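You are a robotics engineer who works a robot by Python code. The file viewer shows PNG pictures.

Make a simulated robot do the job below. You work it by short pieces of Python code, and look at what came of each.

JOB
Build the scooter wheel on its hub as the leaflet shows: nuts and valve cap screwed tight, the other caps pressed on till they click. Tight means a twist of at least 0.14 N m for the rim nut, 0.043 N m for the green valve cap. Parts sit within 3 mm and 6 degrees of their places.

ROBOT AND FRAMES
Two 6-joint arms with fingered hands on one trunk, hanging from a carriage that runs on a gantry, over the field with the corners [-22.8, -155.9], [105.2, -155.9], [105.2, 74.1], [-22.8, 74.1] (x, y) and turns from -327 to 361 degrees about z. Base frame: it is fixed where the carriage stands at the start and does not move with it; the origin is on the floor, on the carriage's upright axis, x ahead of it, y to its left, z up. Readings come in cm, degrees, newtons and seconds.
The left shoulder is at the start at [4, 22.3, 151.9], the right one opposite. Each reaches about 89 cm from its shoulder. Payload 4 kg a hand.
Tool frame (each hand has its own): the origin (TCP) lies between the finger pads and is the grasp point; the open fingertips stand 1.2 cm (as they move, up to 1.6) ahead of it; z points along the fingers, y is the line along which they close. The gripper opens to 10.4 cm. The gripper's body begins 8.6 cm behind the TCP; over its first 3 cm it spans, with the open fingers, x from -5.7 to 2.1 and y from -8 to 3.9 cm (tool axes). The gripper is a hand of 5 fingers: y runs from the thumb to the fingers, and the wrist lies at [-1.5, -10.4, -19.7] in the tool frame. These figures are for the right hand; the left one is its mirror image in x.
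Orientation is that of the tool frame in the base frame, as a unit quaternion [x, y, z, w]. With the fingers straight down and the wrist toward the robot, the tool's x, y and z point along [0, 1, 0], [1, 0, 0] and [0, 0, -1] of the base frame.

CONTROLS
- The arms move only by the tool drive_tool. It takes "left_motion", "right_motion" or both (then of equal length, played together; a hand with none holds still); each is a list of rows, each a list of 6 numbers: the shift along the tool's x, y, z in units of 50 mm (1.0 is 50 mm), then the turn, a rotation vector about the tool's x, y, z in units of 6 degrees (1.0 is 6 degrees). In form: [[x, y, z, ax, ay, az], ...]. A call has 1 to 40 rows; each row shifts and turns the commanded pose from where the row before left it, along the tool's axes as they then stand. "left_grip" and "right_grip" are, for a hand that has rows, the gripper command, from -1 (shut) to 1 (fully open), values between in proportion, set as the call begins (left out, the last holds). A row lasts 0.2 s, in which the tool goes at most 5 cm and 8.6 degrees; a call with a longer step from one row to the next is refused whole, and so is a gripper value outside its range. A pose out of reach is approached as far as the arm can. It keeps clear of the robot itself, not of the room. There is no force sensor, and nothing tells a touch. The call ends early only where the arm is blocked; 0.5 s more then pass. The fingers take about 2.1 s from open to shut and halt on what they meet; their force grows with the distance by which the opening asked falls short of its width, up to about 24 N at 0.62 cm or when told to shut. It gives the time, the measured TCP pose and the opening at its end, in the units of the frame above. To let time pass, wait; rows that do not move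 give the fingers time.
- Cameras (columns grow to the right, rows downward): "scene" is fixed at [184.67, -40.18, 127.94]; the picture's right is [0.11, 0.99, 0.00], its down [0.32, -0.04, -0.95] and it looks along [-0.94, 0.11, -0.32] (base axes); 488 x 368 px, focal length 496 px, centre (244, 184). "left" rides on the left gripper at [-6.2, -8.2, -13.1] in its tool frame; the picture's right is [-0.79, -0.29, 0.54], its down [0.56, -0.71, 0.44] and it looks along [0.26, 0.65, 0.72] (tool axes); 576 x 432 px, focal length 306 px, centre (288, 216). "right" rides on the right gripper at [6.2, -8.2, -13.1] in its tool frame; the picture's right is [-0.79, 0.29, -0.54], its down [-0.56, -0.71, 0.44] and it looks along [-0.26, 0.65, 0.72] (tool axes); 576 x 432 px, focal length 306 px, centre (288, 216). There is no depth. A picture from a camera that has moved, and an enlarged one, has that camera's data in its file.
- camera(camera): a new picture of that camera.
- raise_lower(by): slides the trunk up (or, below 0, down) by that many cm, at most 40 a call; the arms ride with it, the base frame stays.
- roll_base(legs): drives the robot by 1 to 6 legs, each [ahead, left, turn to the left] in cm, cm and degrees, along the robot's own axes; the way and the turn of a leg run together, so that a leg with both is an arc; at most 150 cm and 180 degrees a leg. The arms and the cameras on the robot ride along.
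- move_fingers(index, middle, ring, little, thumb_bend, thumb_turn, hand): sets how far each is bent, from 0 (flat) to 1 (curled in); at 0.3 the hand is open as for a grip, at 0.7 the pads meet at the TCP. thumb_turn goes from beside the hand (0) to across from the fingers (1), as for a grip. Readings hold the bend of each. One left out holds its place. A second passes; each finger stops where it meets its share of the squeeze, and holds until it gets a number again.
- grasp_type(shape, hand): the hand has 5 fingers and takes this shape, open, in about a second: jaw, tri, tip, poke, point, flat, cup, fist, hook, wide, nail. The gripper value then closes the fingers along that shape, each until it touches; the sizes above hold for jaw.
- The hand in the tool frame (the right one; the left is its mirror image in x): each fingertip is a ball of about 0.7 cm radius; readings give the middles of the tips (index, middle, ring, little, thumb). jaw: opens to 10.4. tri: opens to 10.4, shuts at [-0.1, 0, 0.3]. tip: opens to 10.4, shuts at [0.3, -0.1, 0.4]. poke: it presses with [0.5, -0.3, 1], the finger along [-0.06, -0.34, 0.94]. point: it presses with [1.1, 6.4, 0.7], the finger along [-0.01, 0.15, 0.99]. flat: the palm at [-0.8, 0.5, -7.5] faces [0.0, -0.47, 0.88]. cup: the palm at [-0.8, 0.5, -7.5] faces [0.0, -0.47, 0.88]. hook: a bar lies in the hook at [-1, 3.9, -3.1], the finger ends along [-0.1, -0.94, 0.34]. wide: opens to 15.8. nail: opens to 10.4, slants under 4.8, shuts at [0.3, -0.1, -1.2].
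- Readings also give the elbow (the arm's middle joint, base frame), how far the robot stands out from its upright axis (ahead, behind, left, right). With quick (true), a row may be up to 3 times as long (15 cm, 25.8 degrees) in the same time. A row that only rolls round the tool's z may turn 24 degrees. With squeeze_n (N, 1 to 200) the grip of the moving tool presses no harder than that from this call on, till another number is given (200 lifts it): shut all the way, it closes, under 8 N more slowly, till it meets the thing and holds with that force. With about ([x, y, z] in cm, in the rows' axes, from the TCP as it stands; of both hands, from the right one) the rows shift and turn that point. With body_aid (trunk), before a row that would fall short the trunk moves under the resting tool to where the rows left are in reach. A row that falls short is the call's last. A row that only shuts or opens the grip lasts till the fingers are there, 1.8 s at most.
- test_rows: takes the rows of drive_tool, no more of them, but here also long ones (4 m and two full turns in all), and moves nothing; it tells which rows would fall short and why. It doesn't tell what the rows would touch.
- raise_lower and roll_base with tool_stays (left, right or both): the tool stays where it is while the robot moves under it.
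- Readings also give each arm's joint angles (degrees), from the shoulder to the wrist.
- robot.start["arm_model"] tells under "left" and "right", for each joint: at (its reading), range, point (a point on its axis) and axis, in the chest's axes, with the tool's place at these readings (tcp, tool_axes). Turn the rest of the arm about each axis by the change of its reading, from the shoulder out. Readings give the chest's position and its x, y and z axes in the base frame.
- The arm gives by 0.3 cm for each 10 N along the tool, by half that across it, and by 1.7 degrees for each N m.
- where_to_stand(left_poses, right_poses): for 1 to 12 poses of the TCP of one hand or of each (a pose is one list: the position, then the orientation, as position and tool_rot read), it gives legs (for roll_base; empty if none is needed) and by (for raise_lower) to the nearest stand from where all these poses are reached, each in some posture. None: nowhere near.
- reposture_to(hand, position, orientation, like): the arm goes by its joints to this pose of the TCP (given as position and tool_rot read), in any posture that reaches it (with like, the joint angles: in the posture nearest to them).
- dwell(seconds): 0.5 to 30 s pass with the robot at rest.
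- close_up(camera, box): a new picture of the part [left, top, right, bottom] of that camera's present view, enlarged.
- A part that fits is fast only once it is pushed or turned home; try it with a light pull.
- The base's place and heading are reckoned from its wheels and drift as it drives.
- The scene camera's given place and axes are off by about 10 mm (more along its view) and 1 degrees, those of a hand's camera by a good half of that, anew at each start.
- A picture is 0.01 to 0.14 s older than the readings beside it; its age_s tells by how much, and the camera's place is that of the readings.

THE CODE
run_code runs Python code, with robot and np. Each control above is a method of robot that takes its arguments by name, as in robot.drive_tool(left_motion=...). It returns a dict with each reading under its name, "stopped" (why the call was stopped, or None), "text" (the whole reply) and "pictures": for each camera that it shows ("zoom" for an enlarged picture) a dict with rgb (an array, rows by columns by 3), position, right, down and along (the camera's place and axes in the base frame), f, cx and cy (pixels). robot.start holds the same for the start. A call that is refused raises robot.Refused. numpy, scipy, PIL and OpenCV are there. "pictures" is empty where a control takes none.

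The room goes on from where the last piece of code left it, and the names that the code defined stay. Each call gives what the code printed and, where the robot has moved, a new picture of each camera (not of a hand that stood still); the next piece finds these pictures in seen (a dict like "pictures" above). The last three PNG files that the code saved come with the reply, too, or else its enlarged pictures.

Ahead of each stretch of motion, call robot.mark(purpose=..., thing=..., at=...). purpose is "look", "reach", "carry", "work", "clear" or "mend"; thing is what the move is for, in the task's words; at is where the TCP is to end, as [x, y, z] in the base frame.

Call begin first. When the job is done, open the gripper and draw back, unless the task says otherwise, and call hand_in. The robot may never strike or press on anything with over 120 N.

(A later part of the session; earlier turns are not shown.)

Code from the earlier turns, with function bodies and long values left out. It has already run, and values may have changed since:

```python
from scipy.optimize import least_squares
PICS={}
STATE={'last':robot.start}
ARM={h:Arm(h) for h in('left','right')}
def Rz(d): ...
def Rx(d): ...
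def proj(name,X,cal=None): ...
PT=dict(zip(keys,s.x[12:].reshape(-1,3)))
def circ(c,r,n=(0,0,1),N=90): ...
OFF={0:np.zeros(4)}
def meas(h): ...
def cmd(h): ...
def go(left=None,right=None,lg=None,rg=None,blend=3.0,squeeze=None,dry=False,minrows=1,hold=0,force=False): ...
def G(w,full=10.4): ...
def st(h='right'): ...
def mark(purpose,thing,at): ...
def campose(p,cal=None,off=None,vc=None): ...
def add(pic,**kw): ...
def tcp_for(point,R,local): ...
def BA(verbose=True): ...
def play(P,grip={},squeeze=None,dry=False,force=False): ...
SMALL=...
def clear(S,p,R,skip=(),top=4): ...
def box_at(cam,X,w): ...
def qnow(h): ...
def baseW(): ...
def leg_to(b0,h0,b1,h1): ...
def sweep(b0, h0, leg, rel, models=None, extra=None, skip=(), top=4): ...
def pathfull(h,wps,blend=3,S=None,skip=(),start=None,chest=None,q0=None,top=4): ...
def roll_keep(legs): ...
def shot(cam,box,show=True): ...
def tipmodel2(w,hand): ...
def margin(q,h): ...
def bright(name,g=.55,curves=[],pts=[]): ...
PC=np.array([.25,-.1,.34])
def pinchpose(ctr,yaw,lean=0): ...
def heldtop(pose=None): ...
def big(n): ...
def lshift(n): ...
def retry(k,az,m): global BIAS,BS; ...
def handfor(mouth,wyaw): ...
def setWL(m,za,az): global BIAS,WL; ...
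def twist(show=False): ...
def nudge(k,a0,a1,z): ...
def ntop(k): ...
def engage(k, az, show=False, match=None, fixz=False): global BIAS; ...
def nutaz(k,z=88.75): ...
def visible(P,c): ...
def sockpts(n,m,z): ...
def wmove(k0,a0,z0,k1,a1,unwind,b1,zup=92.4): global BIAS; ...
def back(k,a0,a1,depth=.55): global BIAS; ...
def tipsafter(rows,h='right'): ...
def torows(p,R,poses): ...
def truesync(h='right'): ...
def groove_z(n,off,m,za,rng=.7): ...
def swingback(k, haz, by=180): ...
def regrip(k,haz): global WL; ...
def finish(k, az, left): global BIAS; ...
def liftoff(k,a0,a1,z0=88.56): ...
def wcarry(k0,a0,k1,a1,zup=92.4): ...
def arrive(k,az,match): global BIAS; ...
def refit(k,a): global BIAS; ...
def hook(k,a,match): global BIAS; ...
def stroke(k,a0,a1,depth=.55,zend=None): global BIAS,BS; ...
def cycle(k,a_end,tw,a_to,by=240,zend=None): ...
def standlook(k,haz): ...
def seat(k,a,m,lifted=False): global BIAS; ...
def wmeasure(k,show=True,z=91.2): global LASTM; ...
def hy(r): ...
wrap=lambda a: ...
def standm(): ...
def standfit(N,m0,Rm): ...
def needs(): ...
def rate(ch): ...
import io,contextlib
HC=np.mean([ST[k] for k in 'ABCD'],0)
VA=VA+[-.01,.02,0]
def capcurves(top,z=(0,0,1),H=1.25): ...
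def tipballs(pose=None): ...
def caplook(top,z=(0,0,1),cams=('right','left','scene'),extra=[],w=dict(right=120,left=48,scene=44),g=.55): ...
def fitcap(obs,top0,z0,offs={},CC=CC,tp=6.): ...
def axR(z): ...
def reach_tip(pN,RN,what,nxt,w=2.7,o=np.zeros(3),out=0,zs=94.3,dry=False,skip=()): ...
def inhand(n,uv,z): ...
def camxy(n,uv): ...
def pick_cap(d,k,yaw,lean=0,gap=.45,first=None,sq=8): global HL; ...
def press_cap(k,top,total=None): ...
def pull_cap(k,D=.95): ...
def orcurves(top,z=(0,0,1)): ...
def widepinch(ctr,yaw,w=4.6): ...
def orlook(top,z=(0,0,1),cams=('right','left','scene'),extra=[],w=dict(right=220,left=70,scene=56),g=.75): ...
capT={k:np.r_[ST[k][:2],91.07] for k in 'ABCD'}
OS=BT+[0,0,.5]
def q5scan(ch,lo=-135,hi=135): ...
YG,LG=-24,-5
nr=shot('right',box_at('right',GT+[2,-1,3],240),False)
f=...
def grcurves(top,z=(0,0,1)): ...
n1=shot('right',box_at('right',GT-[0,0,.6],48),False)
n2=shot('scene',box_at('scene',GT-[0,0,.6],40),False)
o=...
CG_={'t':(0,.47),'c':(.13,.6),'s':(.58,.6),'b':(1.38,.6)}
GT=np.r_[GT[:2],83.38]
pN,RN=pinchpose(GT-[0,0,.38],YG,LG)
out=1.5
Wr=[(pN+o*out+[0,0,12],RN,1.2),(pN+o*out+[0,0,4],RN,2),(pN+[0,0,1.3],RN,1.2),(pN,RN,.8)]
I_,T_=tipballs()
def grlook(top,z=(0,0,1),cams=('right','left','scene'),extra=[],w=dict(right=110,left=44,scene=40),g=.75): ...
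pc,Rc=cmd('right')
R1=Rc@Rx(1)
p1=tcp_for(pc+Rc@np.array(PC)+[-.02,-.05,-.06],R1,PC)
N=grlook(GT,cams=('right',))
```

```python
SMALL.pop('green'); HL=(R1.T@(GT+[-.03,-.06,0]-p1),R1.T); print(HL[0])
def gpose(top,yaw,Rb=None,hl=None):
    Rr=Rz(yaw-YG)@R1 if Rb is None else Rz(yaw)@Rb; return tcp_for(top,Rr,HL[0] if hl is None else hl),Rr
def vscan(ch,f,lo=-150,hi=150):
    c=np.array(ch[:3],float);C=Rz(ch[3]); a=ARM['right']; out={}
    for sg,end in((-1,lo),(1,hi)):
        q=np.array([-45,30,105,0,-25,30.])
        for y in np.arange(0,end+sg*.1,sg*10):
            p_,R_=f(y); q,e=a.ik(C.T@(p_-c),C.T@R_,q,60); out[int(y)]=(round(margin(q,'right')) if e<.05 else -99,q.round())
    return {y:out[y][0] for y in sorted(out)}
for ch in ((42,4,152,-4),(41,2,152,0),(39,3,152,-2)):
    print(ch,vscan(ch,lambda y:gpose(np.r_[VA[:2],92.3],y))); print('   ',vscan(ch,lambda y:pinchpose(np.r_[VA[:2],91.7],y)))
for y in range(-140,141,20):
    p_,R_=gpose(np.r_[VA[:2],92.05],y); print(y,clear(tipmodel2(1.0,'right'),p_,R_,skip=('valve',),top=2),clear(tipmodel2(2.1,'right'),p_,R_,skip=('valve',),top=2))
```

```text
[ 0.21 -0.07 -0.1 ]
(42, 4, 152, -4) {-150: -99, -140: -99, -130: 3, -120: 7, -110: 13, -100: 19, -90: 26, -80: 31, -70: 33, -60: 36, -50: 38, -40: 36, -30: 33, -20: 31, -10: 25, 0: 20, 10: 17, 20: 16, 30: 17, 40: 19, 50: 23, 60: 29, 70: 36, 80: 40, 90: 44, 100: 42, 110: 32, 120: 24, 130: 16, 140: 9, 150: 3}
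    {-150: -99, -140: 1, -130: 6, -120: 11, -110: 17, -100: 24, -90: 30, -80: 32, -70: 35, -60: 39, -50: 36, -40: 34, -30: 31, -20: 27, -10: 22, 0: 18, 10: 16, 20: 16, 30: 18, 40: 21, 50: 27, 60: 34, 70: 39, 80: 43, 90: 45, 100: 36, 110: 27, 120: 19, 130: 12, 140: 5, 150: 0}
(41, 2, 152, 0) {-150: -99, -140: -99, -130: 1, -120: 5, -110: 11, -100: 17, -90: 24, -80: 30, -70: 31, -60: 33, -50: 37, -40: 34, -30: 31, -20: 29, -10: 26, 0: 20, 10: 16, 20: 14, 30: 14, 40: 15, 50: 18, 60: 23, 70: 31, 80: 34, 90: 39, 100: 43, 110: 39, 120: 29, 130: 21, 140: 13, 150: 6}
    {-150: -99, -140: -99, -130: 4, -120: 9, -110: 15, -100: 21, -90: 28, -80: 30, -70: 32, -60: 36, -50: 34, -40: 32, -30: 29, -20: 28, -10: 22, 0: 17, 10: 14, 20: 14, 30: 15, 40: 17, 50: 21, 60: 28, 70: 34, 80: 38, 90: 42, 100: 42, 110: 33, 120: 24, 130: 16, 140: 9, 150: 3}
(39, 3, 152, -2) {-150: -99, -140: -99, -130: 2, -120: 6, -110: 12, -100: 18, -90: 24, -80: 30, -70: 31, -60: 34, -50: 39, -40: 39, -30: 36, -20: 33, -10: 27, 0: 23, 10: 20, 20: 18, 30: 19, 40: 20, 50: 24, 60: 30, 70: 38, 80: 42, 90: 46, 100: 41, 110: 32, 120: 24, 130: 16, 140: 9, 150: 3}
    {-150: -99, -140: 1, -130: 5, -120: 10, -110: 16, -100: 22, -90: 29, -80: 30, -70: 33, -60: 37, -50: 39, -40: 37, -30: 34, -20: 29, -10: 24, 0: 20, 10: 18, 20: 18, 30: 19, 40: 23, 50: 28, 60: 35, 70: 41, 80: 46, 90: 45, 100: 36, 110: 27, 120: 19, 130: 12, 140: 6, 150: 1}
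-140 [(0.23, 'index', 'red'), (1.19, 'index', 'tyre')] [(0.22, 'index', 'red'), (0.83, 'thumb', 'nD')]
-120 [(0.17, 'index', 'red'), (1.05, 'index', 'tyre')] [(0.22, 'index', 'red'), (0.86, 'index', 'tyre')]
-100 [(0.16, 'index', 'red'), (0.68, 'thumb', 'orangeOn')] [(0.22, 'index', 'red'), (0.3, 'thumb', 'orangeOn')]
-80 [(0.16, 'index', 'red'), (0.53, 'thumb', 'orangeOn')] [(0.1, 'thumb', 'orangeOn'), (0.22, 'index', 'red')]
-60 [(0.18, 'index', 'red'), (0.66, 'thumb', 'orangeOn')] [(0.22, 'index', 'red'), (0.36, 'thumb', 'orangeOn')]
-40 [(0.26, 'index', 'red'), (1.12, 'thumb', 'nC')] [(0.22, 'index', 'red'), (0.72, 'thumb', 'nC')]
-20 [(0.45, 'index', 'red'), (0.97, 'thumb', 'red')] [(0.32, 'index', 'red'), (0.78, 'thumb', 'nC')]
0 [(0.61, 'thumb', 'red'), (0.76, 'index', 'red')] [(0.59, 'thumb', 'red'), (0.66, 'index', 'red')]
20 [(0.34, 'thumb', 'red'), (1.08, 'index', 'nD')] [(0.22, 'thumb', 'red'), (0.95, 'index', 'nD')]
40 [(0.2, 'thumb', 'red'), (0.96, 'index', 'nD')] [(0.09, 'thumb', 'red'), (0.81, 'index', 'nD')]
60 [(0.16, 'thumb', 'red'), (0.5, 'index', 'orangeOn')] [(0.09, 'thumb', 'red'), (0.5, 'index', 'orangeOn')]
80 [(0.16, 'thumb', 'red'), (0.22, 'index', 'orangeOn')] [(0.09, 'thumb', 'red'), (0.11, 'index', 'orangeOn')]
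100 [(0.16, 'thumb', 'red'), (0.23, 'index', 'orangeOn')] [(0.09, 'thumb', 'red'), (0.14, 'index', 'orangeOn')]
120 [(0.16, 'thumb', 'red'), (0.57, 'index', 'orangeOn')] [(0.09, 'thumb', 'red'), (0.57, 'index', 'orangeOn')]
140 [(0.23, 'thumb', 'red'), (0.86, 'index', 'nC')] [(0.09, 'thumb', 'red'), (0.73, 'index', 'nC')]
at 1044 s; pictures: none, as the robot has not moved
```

```python
b0,h0=baseW(); C0=Rz(h0); Vb,Vh=np.array([41,3,b0[2]]),-3.; CV=Rz(Vh); Y0=135
pV,RV=gpose(np.r_[VA[:2],97.5],Y0); relp,relR=CV.T@(pV-Vb),CV.T@RV; pT,RT=b0+C0@relp,C0@relR; print(pT)
pc,Rc=cmd('right'); o=np.array([-.6,.8,0])
Wr=[(pc+[0,0,1.3],Rc,.8),(pc+o*1.5+[-.8,0,4.5],Rc,2),(pc+[-5,.5,13],Rc,3),((pc+[-5,.5,13]+pT)/2+[0,0,1],Rz(87)@Rc,4),(pT,RT,4)]; bl=[.5,2,3,3,1]
S=tipmodel2(1,'right'); S['part']=np.array([np.r_[HL[0]-HL[1][:,2]*.7,.8]])
Q=pathfull('right',Wr,bl,S,skip=('table',),top=6); print(Q[-1])
pl,Rl=cmd('left'); relL=(C0.T@(pl-b0),C0.T@Rl,qnow('left'))
leg=leg_to(b0,h0,Vb,Vh); print(leg,sweep(b0,h0,leg,{'right':(relp,relR,Q[-1]),'left':relL},{'right':S},top=5))
go(right=Wr,blend=bl,dry=True)
```

```text
[ 96.15 -11.36  97.42]
right rows 31 ikerr 0 qmin [ -36.   -4.   63.  -50. -103. -117.] qmax [ -4.  50. 116.  87. -36.  84.] [(1.01, 'curl', 'wrench'), (1.15, 'palm', 'wrench'), (1.6, 'index', 'wrench'), (5.1, 'thumb', 'rails'), (7.06, 'part', 'wrench'), (11.98, 'thumb', 'wrench')]
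[  -9.08   38.1    96.54   75.64 -102.9  -117.26]
[-20.91, -13.85, -17.97] [(4.4, 'right', 'index', 'orangeOn'), (4.5, 'right', 'part', 'valve'), (4.51, 'right', 'part', 'orangeOn'), (4.67, 'right', 'part', 'tyre'), (4.8, 'right', 'index', 'post')]
right 31 {'err': 0, 'jump': np.float64(10.8), 'margin': array([30., 19., 28., 77., 12., 55.]), 'q': array([  -9.,   38.,   97.,   76., -103., -117.])}
at 1044 s; pictures: scene
```

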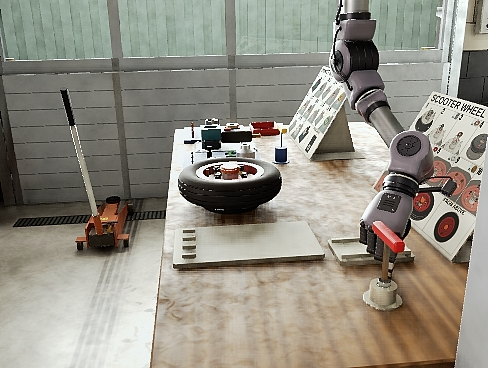

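```python
mark('carry','green valve cap',gpose(np.r_[VA[:2],92.5],Y0)[0])
go(right=Wr,blend=bl); st('right')
assert STATE['last']['right_grip_width']>.3
r=roll_keep([leg]); print(r['stopped']); truesync('right'); st('right'); print(baseW())
nl=shot('left',box_at('left',np.r_[HC[:2],91.5],90),False); nr=shot('right',box_at('right',VA+[0,2,1],300),False)
for n in(nl,nr): bright(n,.8,[circ(capT[k],.55,(0,0,1)) for k in 'ABCD']+[circ(VA,.37,(0,0,1)),circ(OS,2.2,(0,0,1))]); print(n,{k:proj(n,X).round().tolist() for k,X in {**capT,'V':VA}.items()})
```

```text
right t 1050.6 pos [ 96.07 -11.34  97.32] err [-0.08  0.02 -0.1 ] roterr [-0.04 -0.1  -0.16] w 0.48 bend [0.69, 1.0, 1.0, 1.0, 0.67, 1.0] 
  tips [[0.55, 0.81, 0.44], [-0.96, -0.32, -5.95], [-2.74, -0.43, -6.65], [-4.33, -0.69, -7.09], [-0.14, -1.18, 0.29]] q [-9.4, 38.2, 0.0, 96.7, 75.6, -102.5, -117.3]
base [40.95, 1.94, -2.4] chest [40.93, 1.79, 151.88]
None
true - tracked [ 0.03  0.07 -0.05] [-0.22  0.02 -0.17]
right t 1052.6 pos [ 65.82 -37.17  97.32] err [ 0.02 -0.08 -0.05] roterr [0.13 0.01 0.06] w 0.48 bend [0.69, 1.0, 1.0, 1.0, 0.67, 1.0] 
  tips [[0.55, 0.81, 0.44], [-0.96, -0.32, -5.95], [-2.74, -0.43, -6.65], [-4.33, -0.69, -7.09], [-0.14, -1.18, 0.29]] q [-9.3, 38.2, 0.0, 96.7, 75.5, -102.6, -117.1]
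(array([ 41.01,   2.71, 151.88]), np.float64(-2.986699909045253))
Lx685 {'A': [439.0, 670.0], 'B': [830.0, 432.0], 'C': [672.0, 283.0], 'D': [321.0, 504.0], 'V': [441.0, 321.0]}
Rx686 {'A': [810.0, 439.0], 'B': [658.0, 197.0], 'C': [463.0, 302.0], 'D': [643.0, 601.0], 'V': [471.0, 505.0]}
at 1053 s; pictures: scene, right, left, Lx685.png, Rx686.png
```

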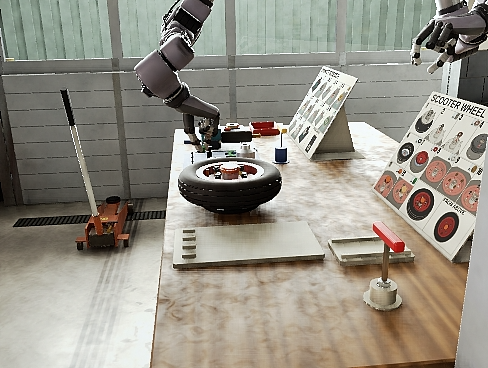

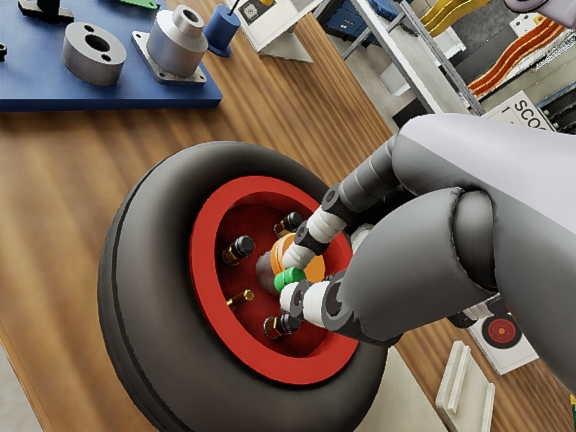

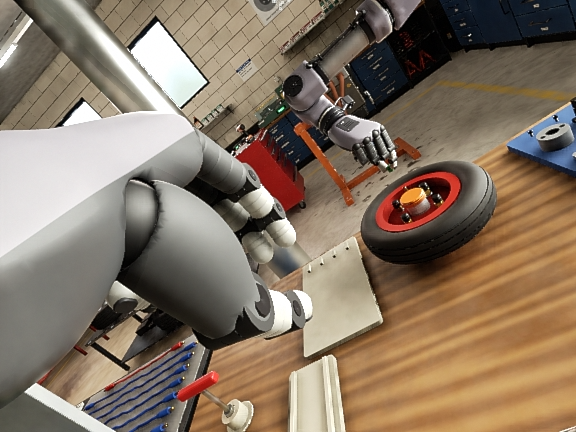

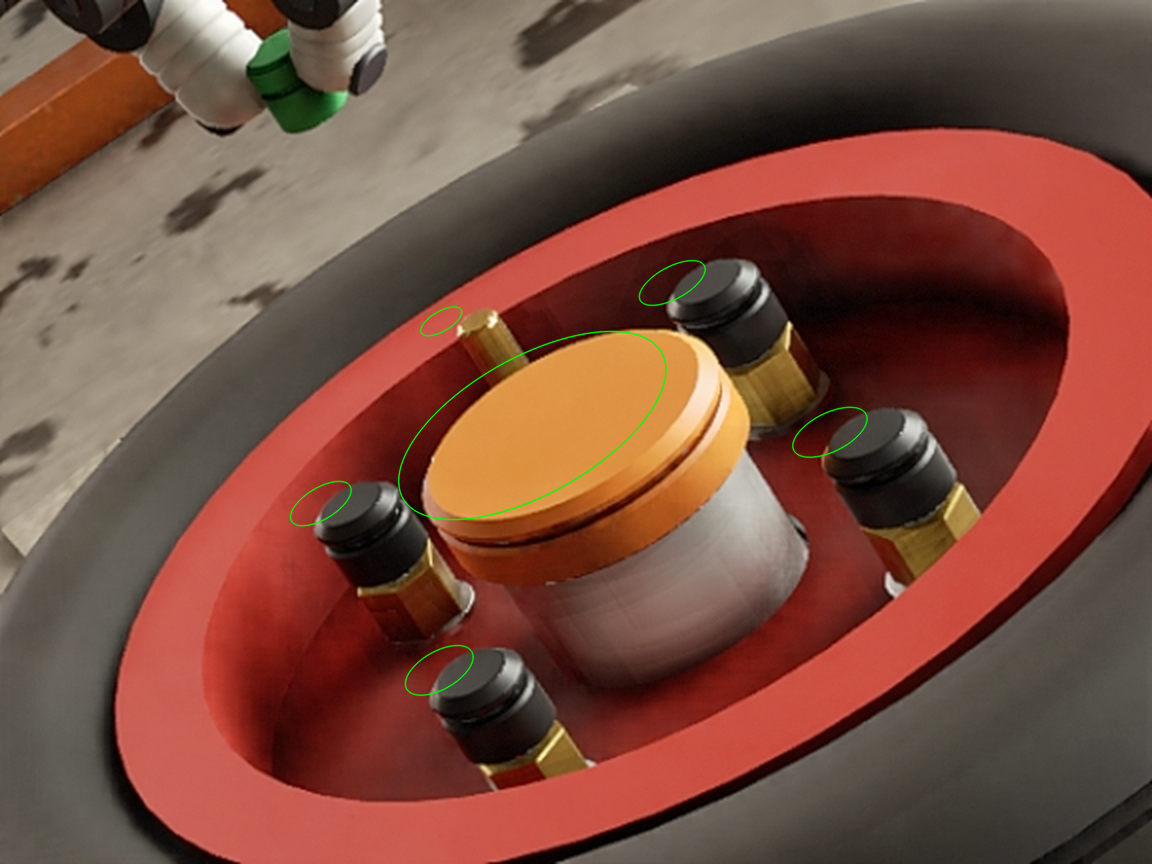

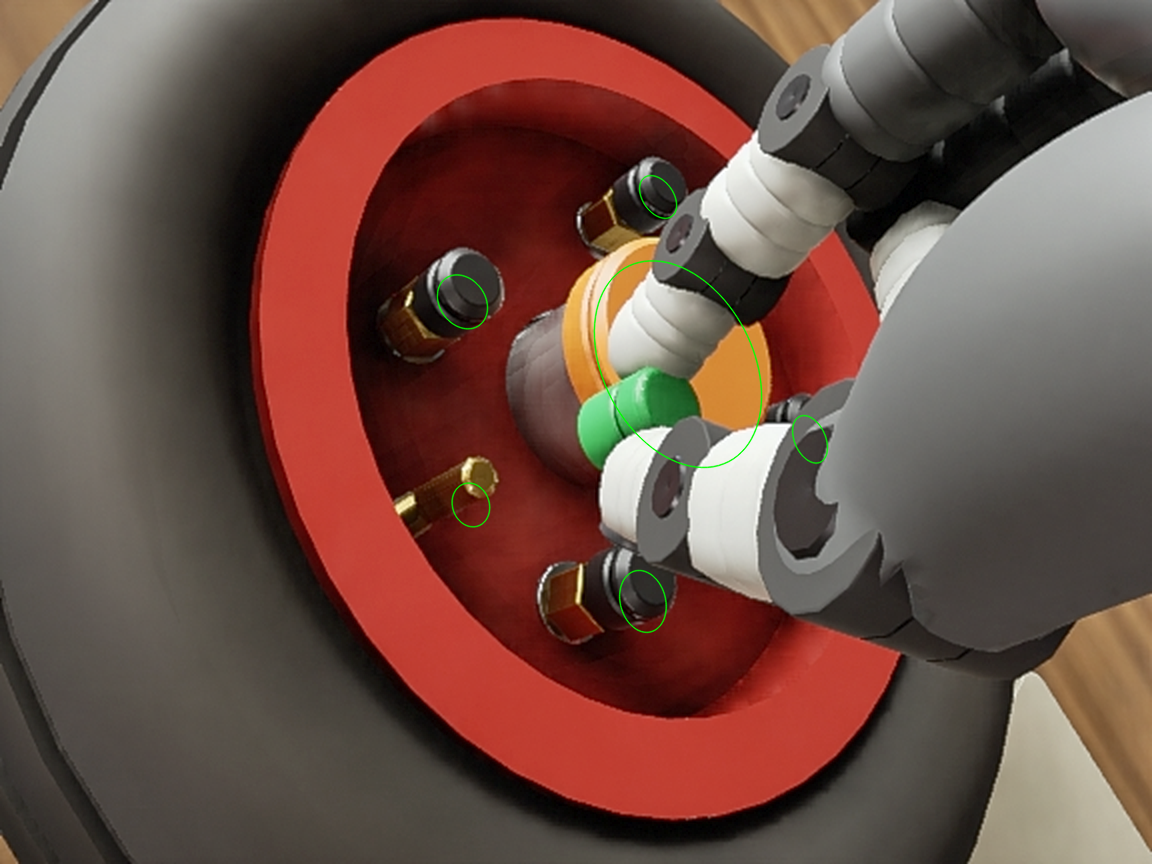

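```python
def regstand(obs):
    s_=STATE['stand']; o0=OFF[s_].copy()
    def rs_(x):
        OFF[s_]=o0+[x[0],x[1],0,x[2]]; r=[]
        for n,X,uv in obs: r+=list((proj(n,X)-uv)*np.linalg.norm(X-campose(PICS[n])[0])/(PICS[n]['f']*PICS[n]['scale'])/.05)
        return np.r_[r,x[2]/1.]
    s=least_squares(rs_,np.zeros(3),diff_step=None); rs_(s.x); print(s.x.round(2),(s.fun*.05).round(2))
regstand([(nl,capT['A'],(470,673)),(nl,capT['B'],(869,433)),(nl,capT['C'],(709,284)),(nl,capT['D'],(352,506)),(nl,VA,(478,323)),
          (nr,capT['B'],(663,182)),(nr,capT['C'],(473,278)),(nr,VA,(480,477))])
st('right'); print(baseW())
top,Rm=heldtop(meas('right')); N=grlook(top,Rm[:,2])
```

```text
[ 0.23 -0.63  0.21] [-0.    0.   -0.05  0.01 -0.07 -0.04 -0.05 -0.04 -0.13 -0.05  0.03 -0.11  0.   -0.06  0.03 -0.12  0.01]
right t 1052.6 pos [ 66.2  -37.71  97.32] err [ 0.02 -0.08 -0.05] roterr [0.13 0.01 0.06] w 0.48 bend [0.69, 1.0, 1.0, 1.0, 0.67, 1.0] 
  tips [[0.55, 0.81, 0.44], [-0.96, -0.32, -5.95], [-2.74, -0.43, -6.65], [-4.33, -0.69, -7.09], [-0.14, -1.18, 0.29]] q [-9.3, 38.2, 0.0, 96.7, 75.5, -102.6, -117.1]
(array([ 41.24,   2.08, 151.88]), np.float64(-2.778101594144655))
['Rx687', 'Lx688', 'Sx689'] [[670.0, 391.0], [476.0, 419.0], [488.0, 317.0]]
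at 1053 s; pictures: Rx687.png, Lx688.png, Sx689.png
```

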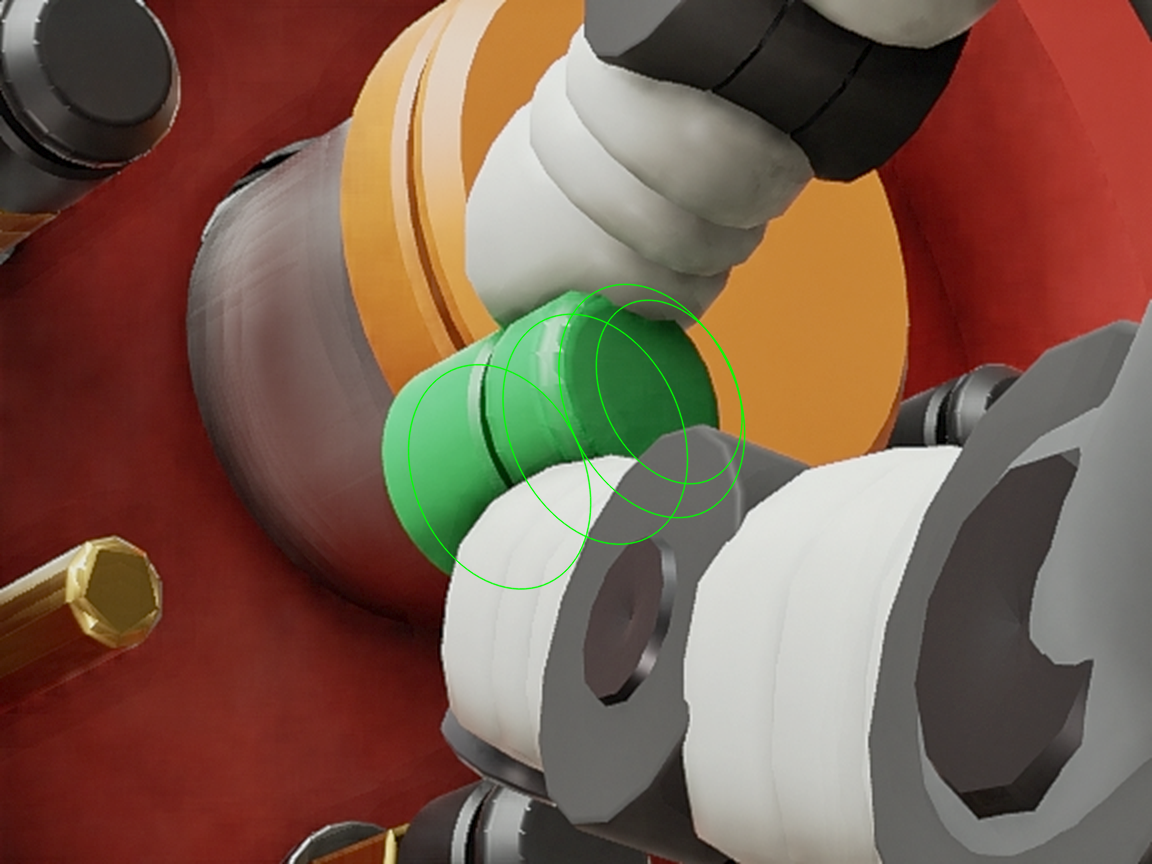

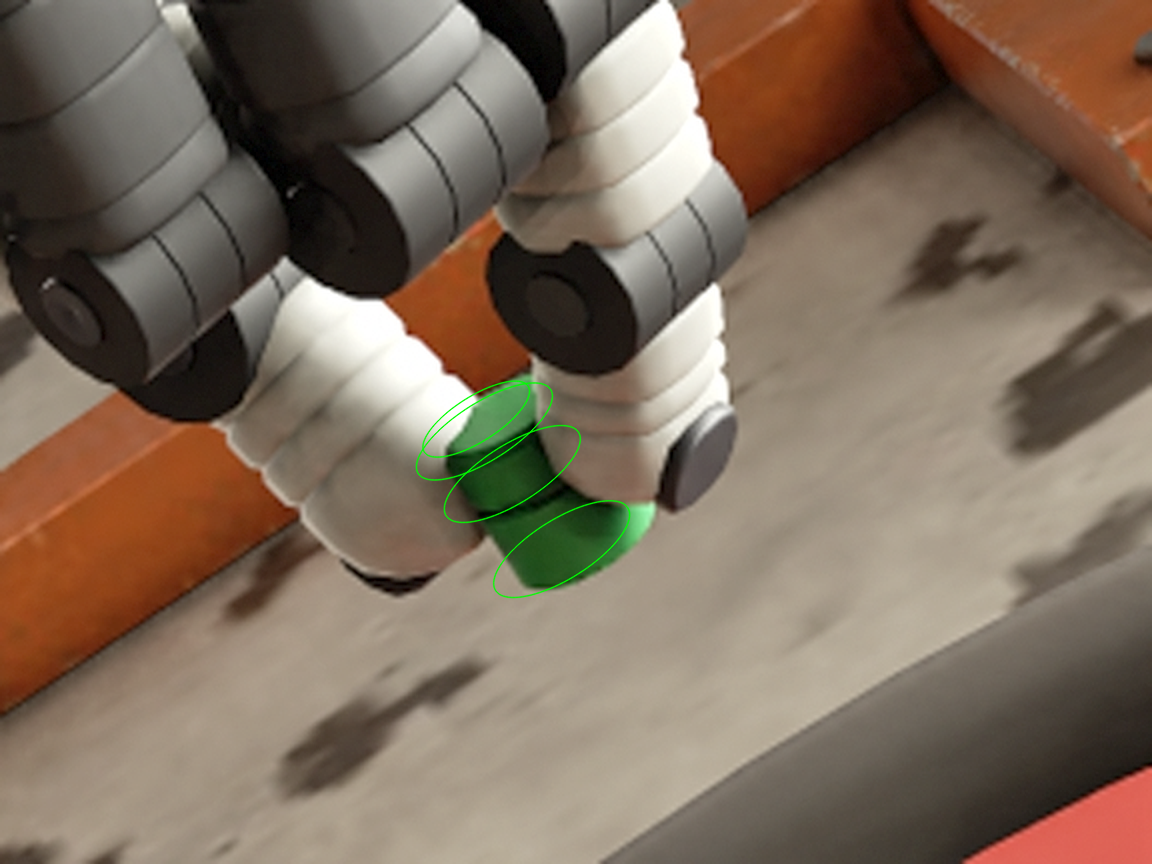

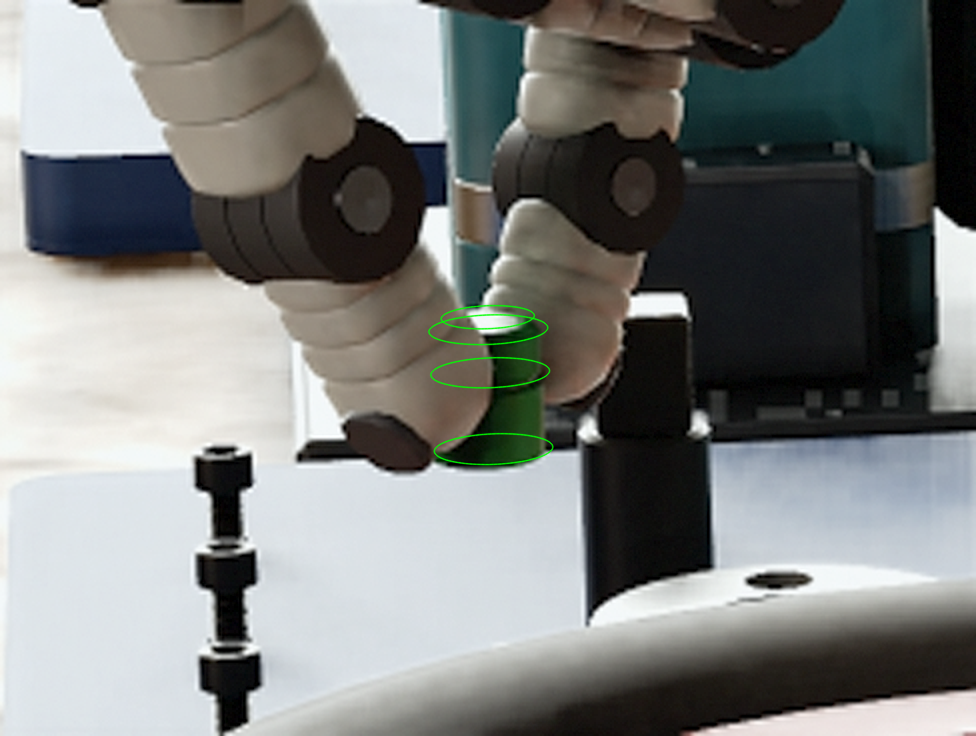

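```python
nR,nL,nS=N
obs=[(nR,'t',[(568,370),(582,425),(605,455),(578,322),(700,350),(717,410)]),(nR,'b',[(383,455),(393,505),(420,550),(448,572),(398,393)]),(nR,'side',[(450,357)]),
(nL,'t',[(452,450),(480,452),(520,430),(490,395),(525,374)]),(nL,'b',[(530,586),(560,585),(600,568),(640,540),(655,515)]),(nL,'side',[(500,548)]),
(nS,'t',[(490,310),(525,322),(495,333)]),(nS,'b',[(490,469),(450,466),(530,463)]),(nS,'side',[(541,370),(544,440)])]
t,z=fitcap(obs,top+[-.2,-.05,0],Rm[:,2],{},CC=CG_); print(t-top)
pc,Rc=cmd('right'); HL=(Rc.T@(t-pc),Rc.T@axR(z)); print(HL[0])
```

```text
top [ 65.93 -37.95  97.32] tilt [0.1 0.5] sd [0.02 0.01 0.01 1.28 0.94] rms 1.84
[-0.12 -0.07 -0.08]
[ 0.38 -0.16  0.02]
at 1053 s; pictures: Rx687.png, Lx688.png, Sx689.png
```

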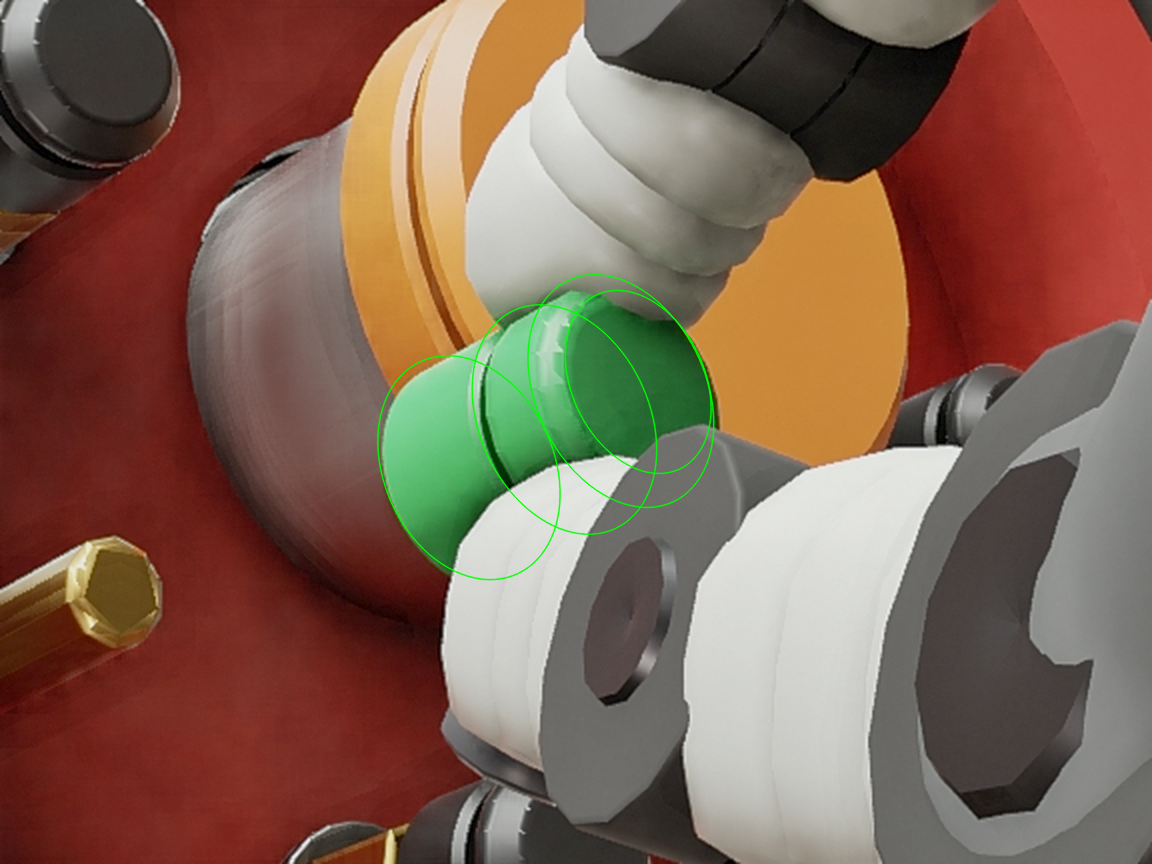

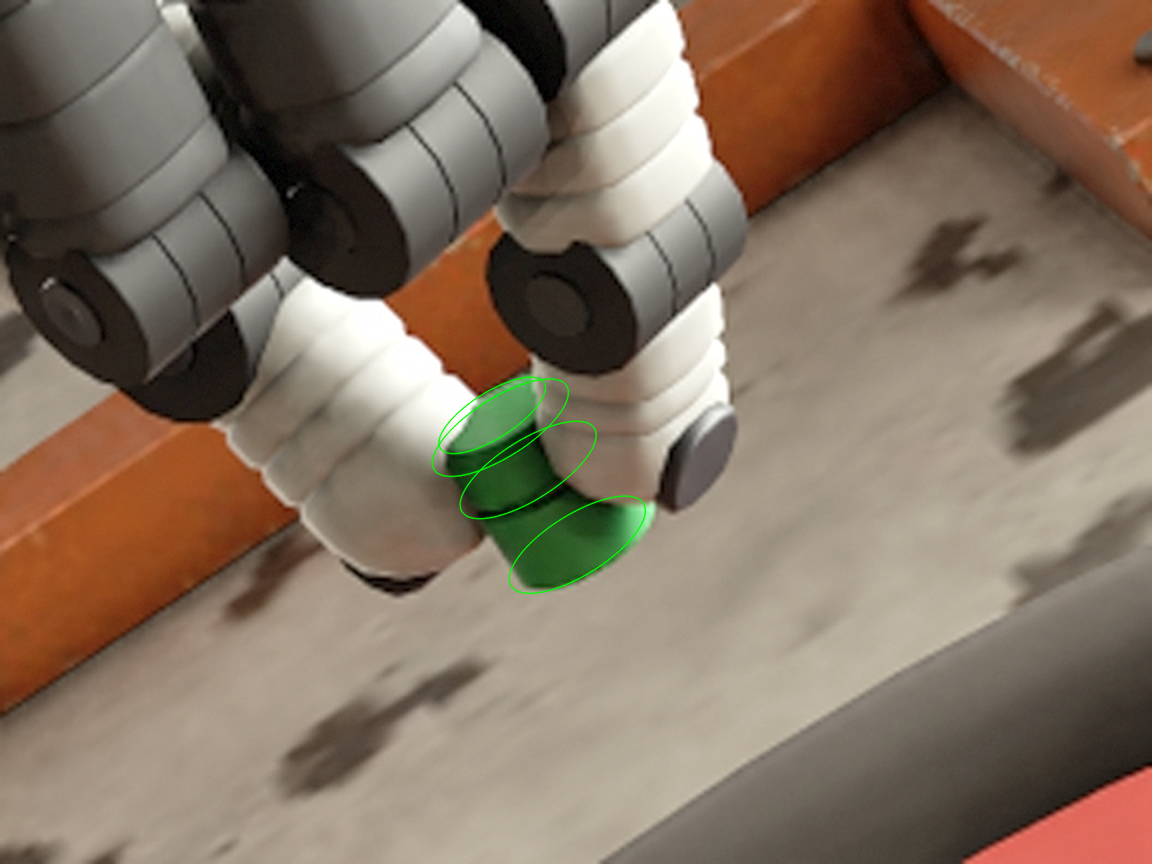

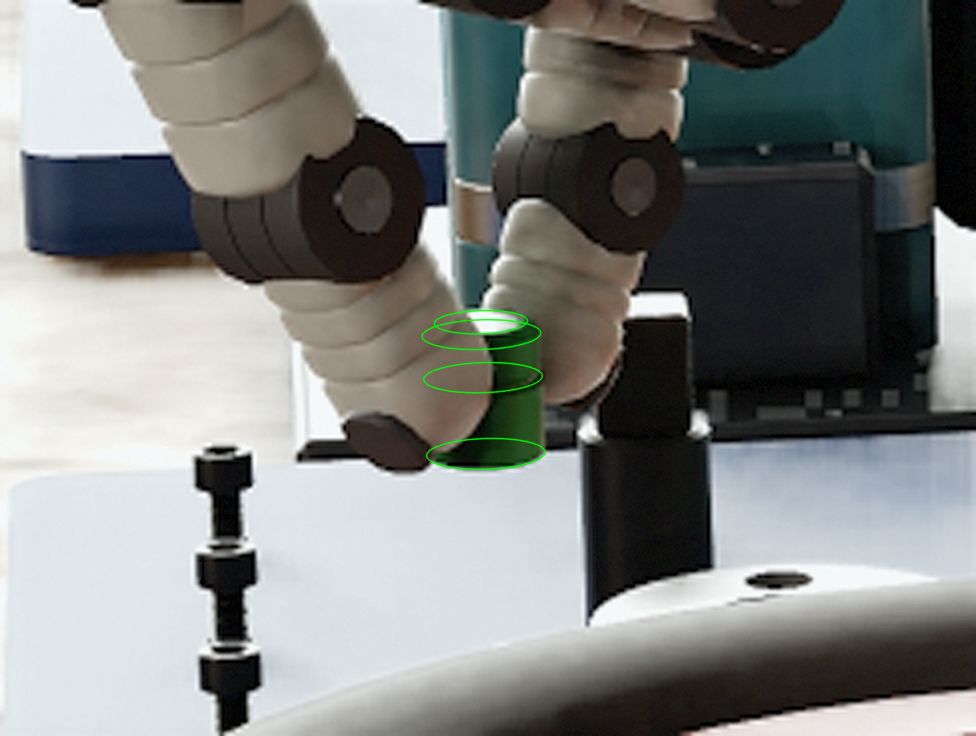

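```python
pB=tcp_for(VA+[0,0,1.38+.32],Rc,HL[0]); go(right=[(pB+[0,0,1.5],Rc,1.5),(pB,Rc,.8)],blend=1,hold=1); st('right')
top,Rm=heldtop(); N=grlook(top,Rm[:,2],extra=[circ(VA,.37,(0,0,1)),circ(VA-[0,0,.8],.37,(0,0,1))]); print([proj(n,VA).round() for n in N])
```

```text
right t 1054.8 pos [ 66.   -36.71  93.22] err [ 0.11 -0.02 -0.02] roterr [0.13 0.01 0.06] w 0.4 bend [0.67, 1.0, 1.0, 1.0, 0.67, 1.0] 
  tips [[0.63, 0.9, 0.56], [-0.96, -0.32, -5.95], [-2.74, -0.43, -6.65], [-4.33, -0.69, -7.09], [0.0, -1.06, 0.25]] q [-7.0, 31.7, 0.0, 89.3, 67.8, -102.5, -122.9]
['Rx690', 'Lx691', 'Sx692'] [[668.0, 391.0], [464.0, 430.0], [492.0, 311.0]]
[array([466., 495.]), array([566., 586.]), array([499., 470.])]
at 1055 s; pictures: scene, right, Rx690.png, Lx691.png, Sx692.png
```

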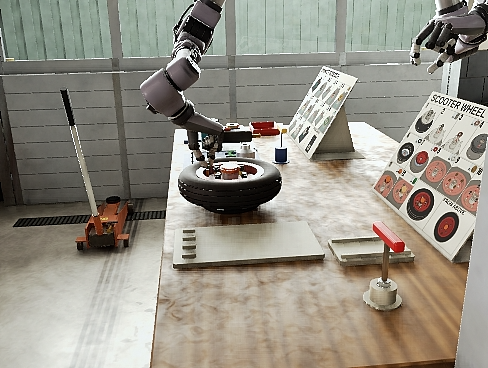

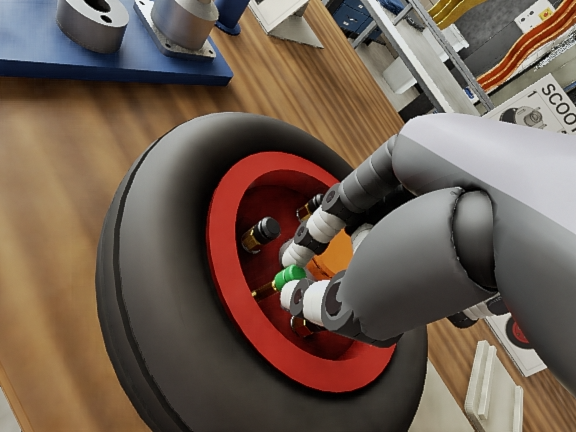

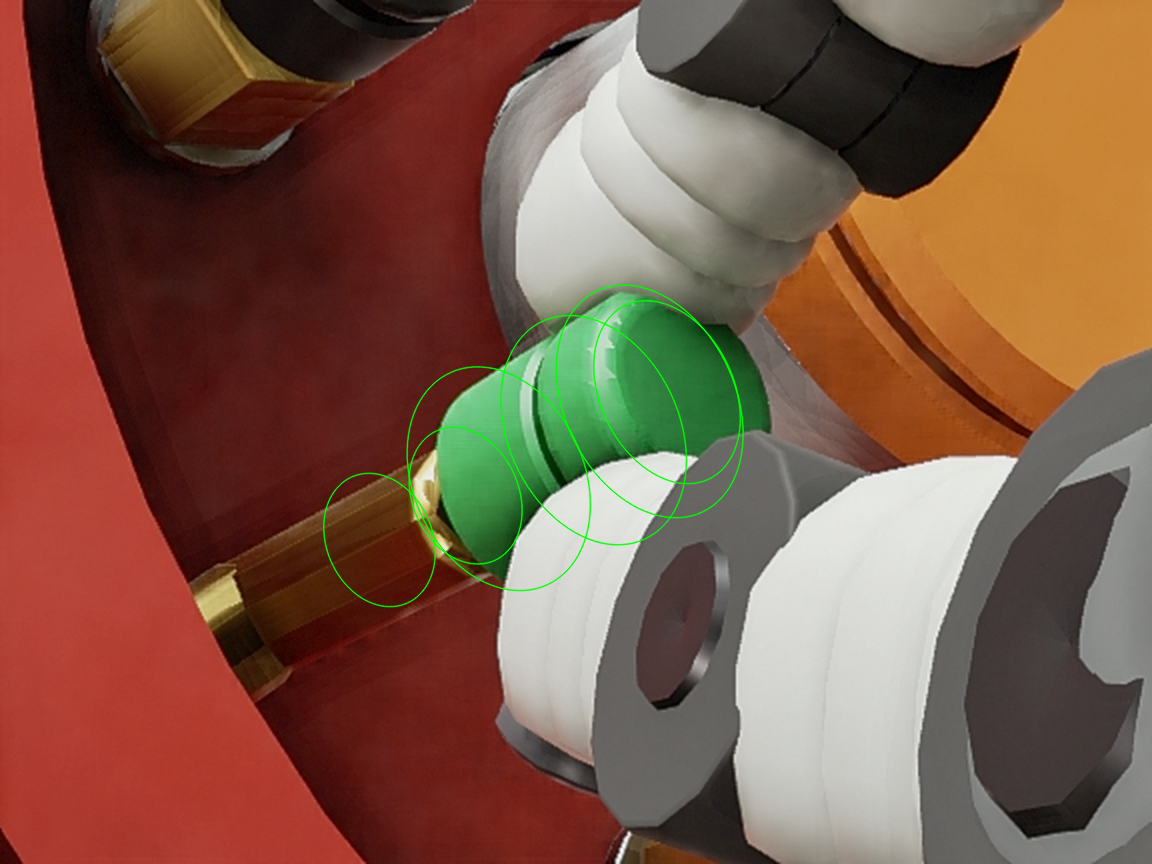

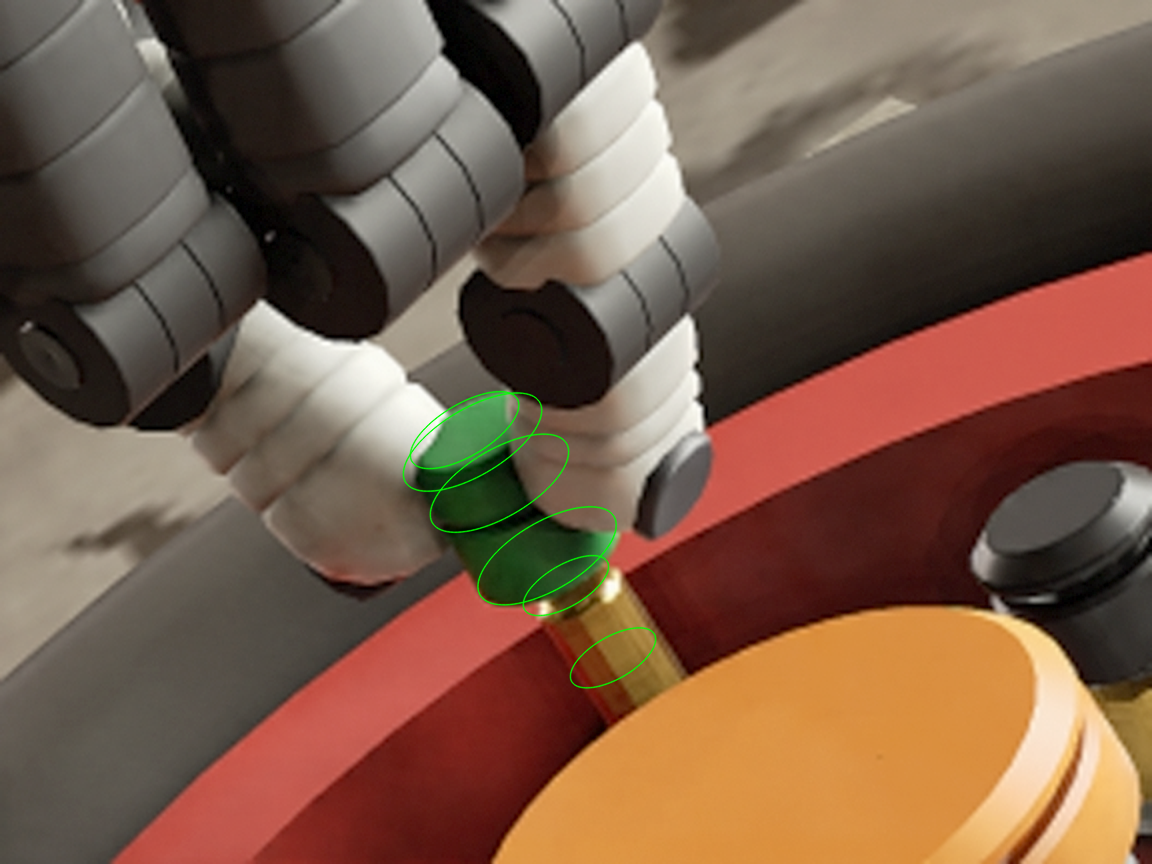

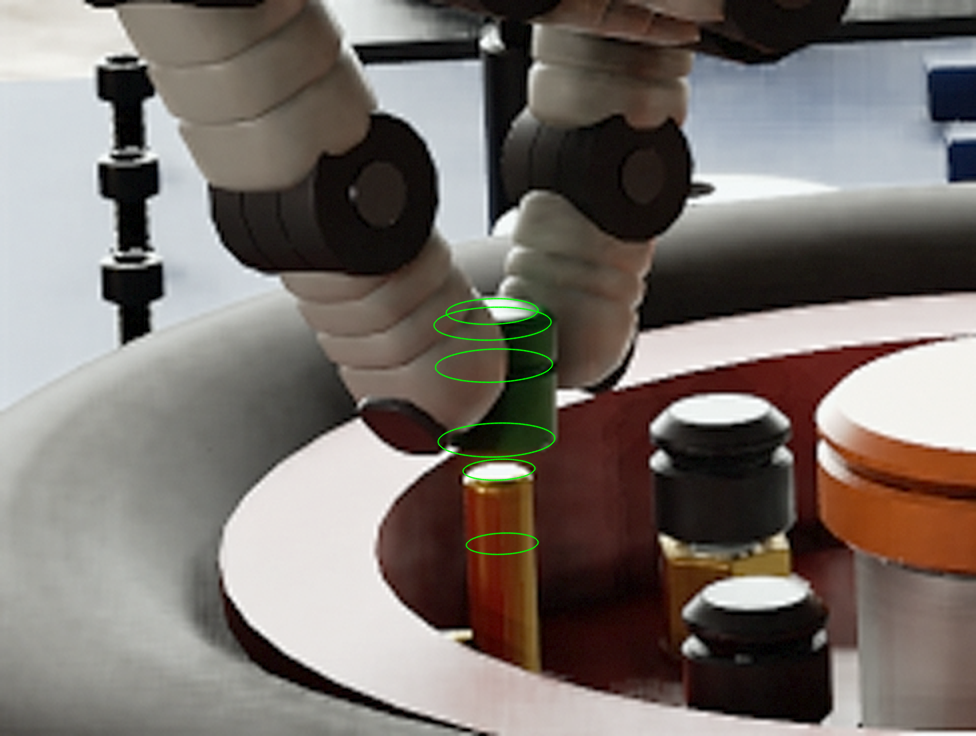

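```python
nR,nL,nS=N
offs={nR:np.array([8,11]),nL:np.array([9,2]),nS:np.array([-1,1])}
obs=[(nR,'t',[(617,365),(632,425),(655,452),(632,315),(750,355),(769,410)]),(nR,'b',[(436,455),(445,505),(470,548),(498,575),(450,398)]),(nR,'side',[(500,362)]),
(nL,'t',[(425,462),(455,464),(495,443),(460,410),(500,393)]),(nL,'b',[(495,603),(525,602),(565,585),(600,558),(617,538)]),(nL,'side',[(465,565)]),
(nS,'t',[(505,298),(540,311),(510,322)]),(nS,'b',[(500,457),(465,454),(540,452)]),(nS,'side',[(555,360),(557,425)])]
t,z=fitcap(obs,top,Rm[:,2],offs,CC=CG_); print(t-z*1.38-VA)
```

```text
top [ 65.66 -36.94  93.26] tilt [-0.5  0.1] sd [0.02 0.01 0.01 1.03 0.91] rms 1.32
[0.02 0.06 0.39]
at 1055 s; pictures: Rx690.png, Lx691.png, Sx692.png
```

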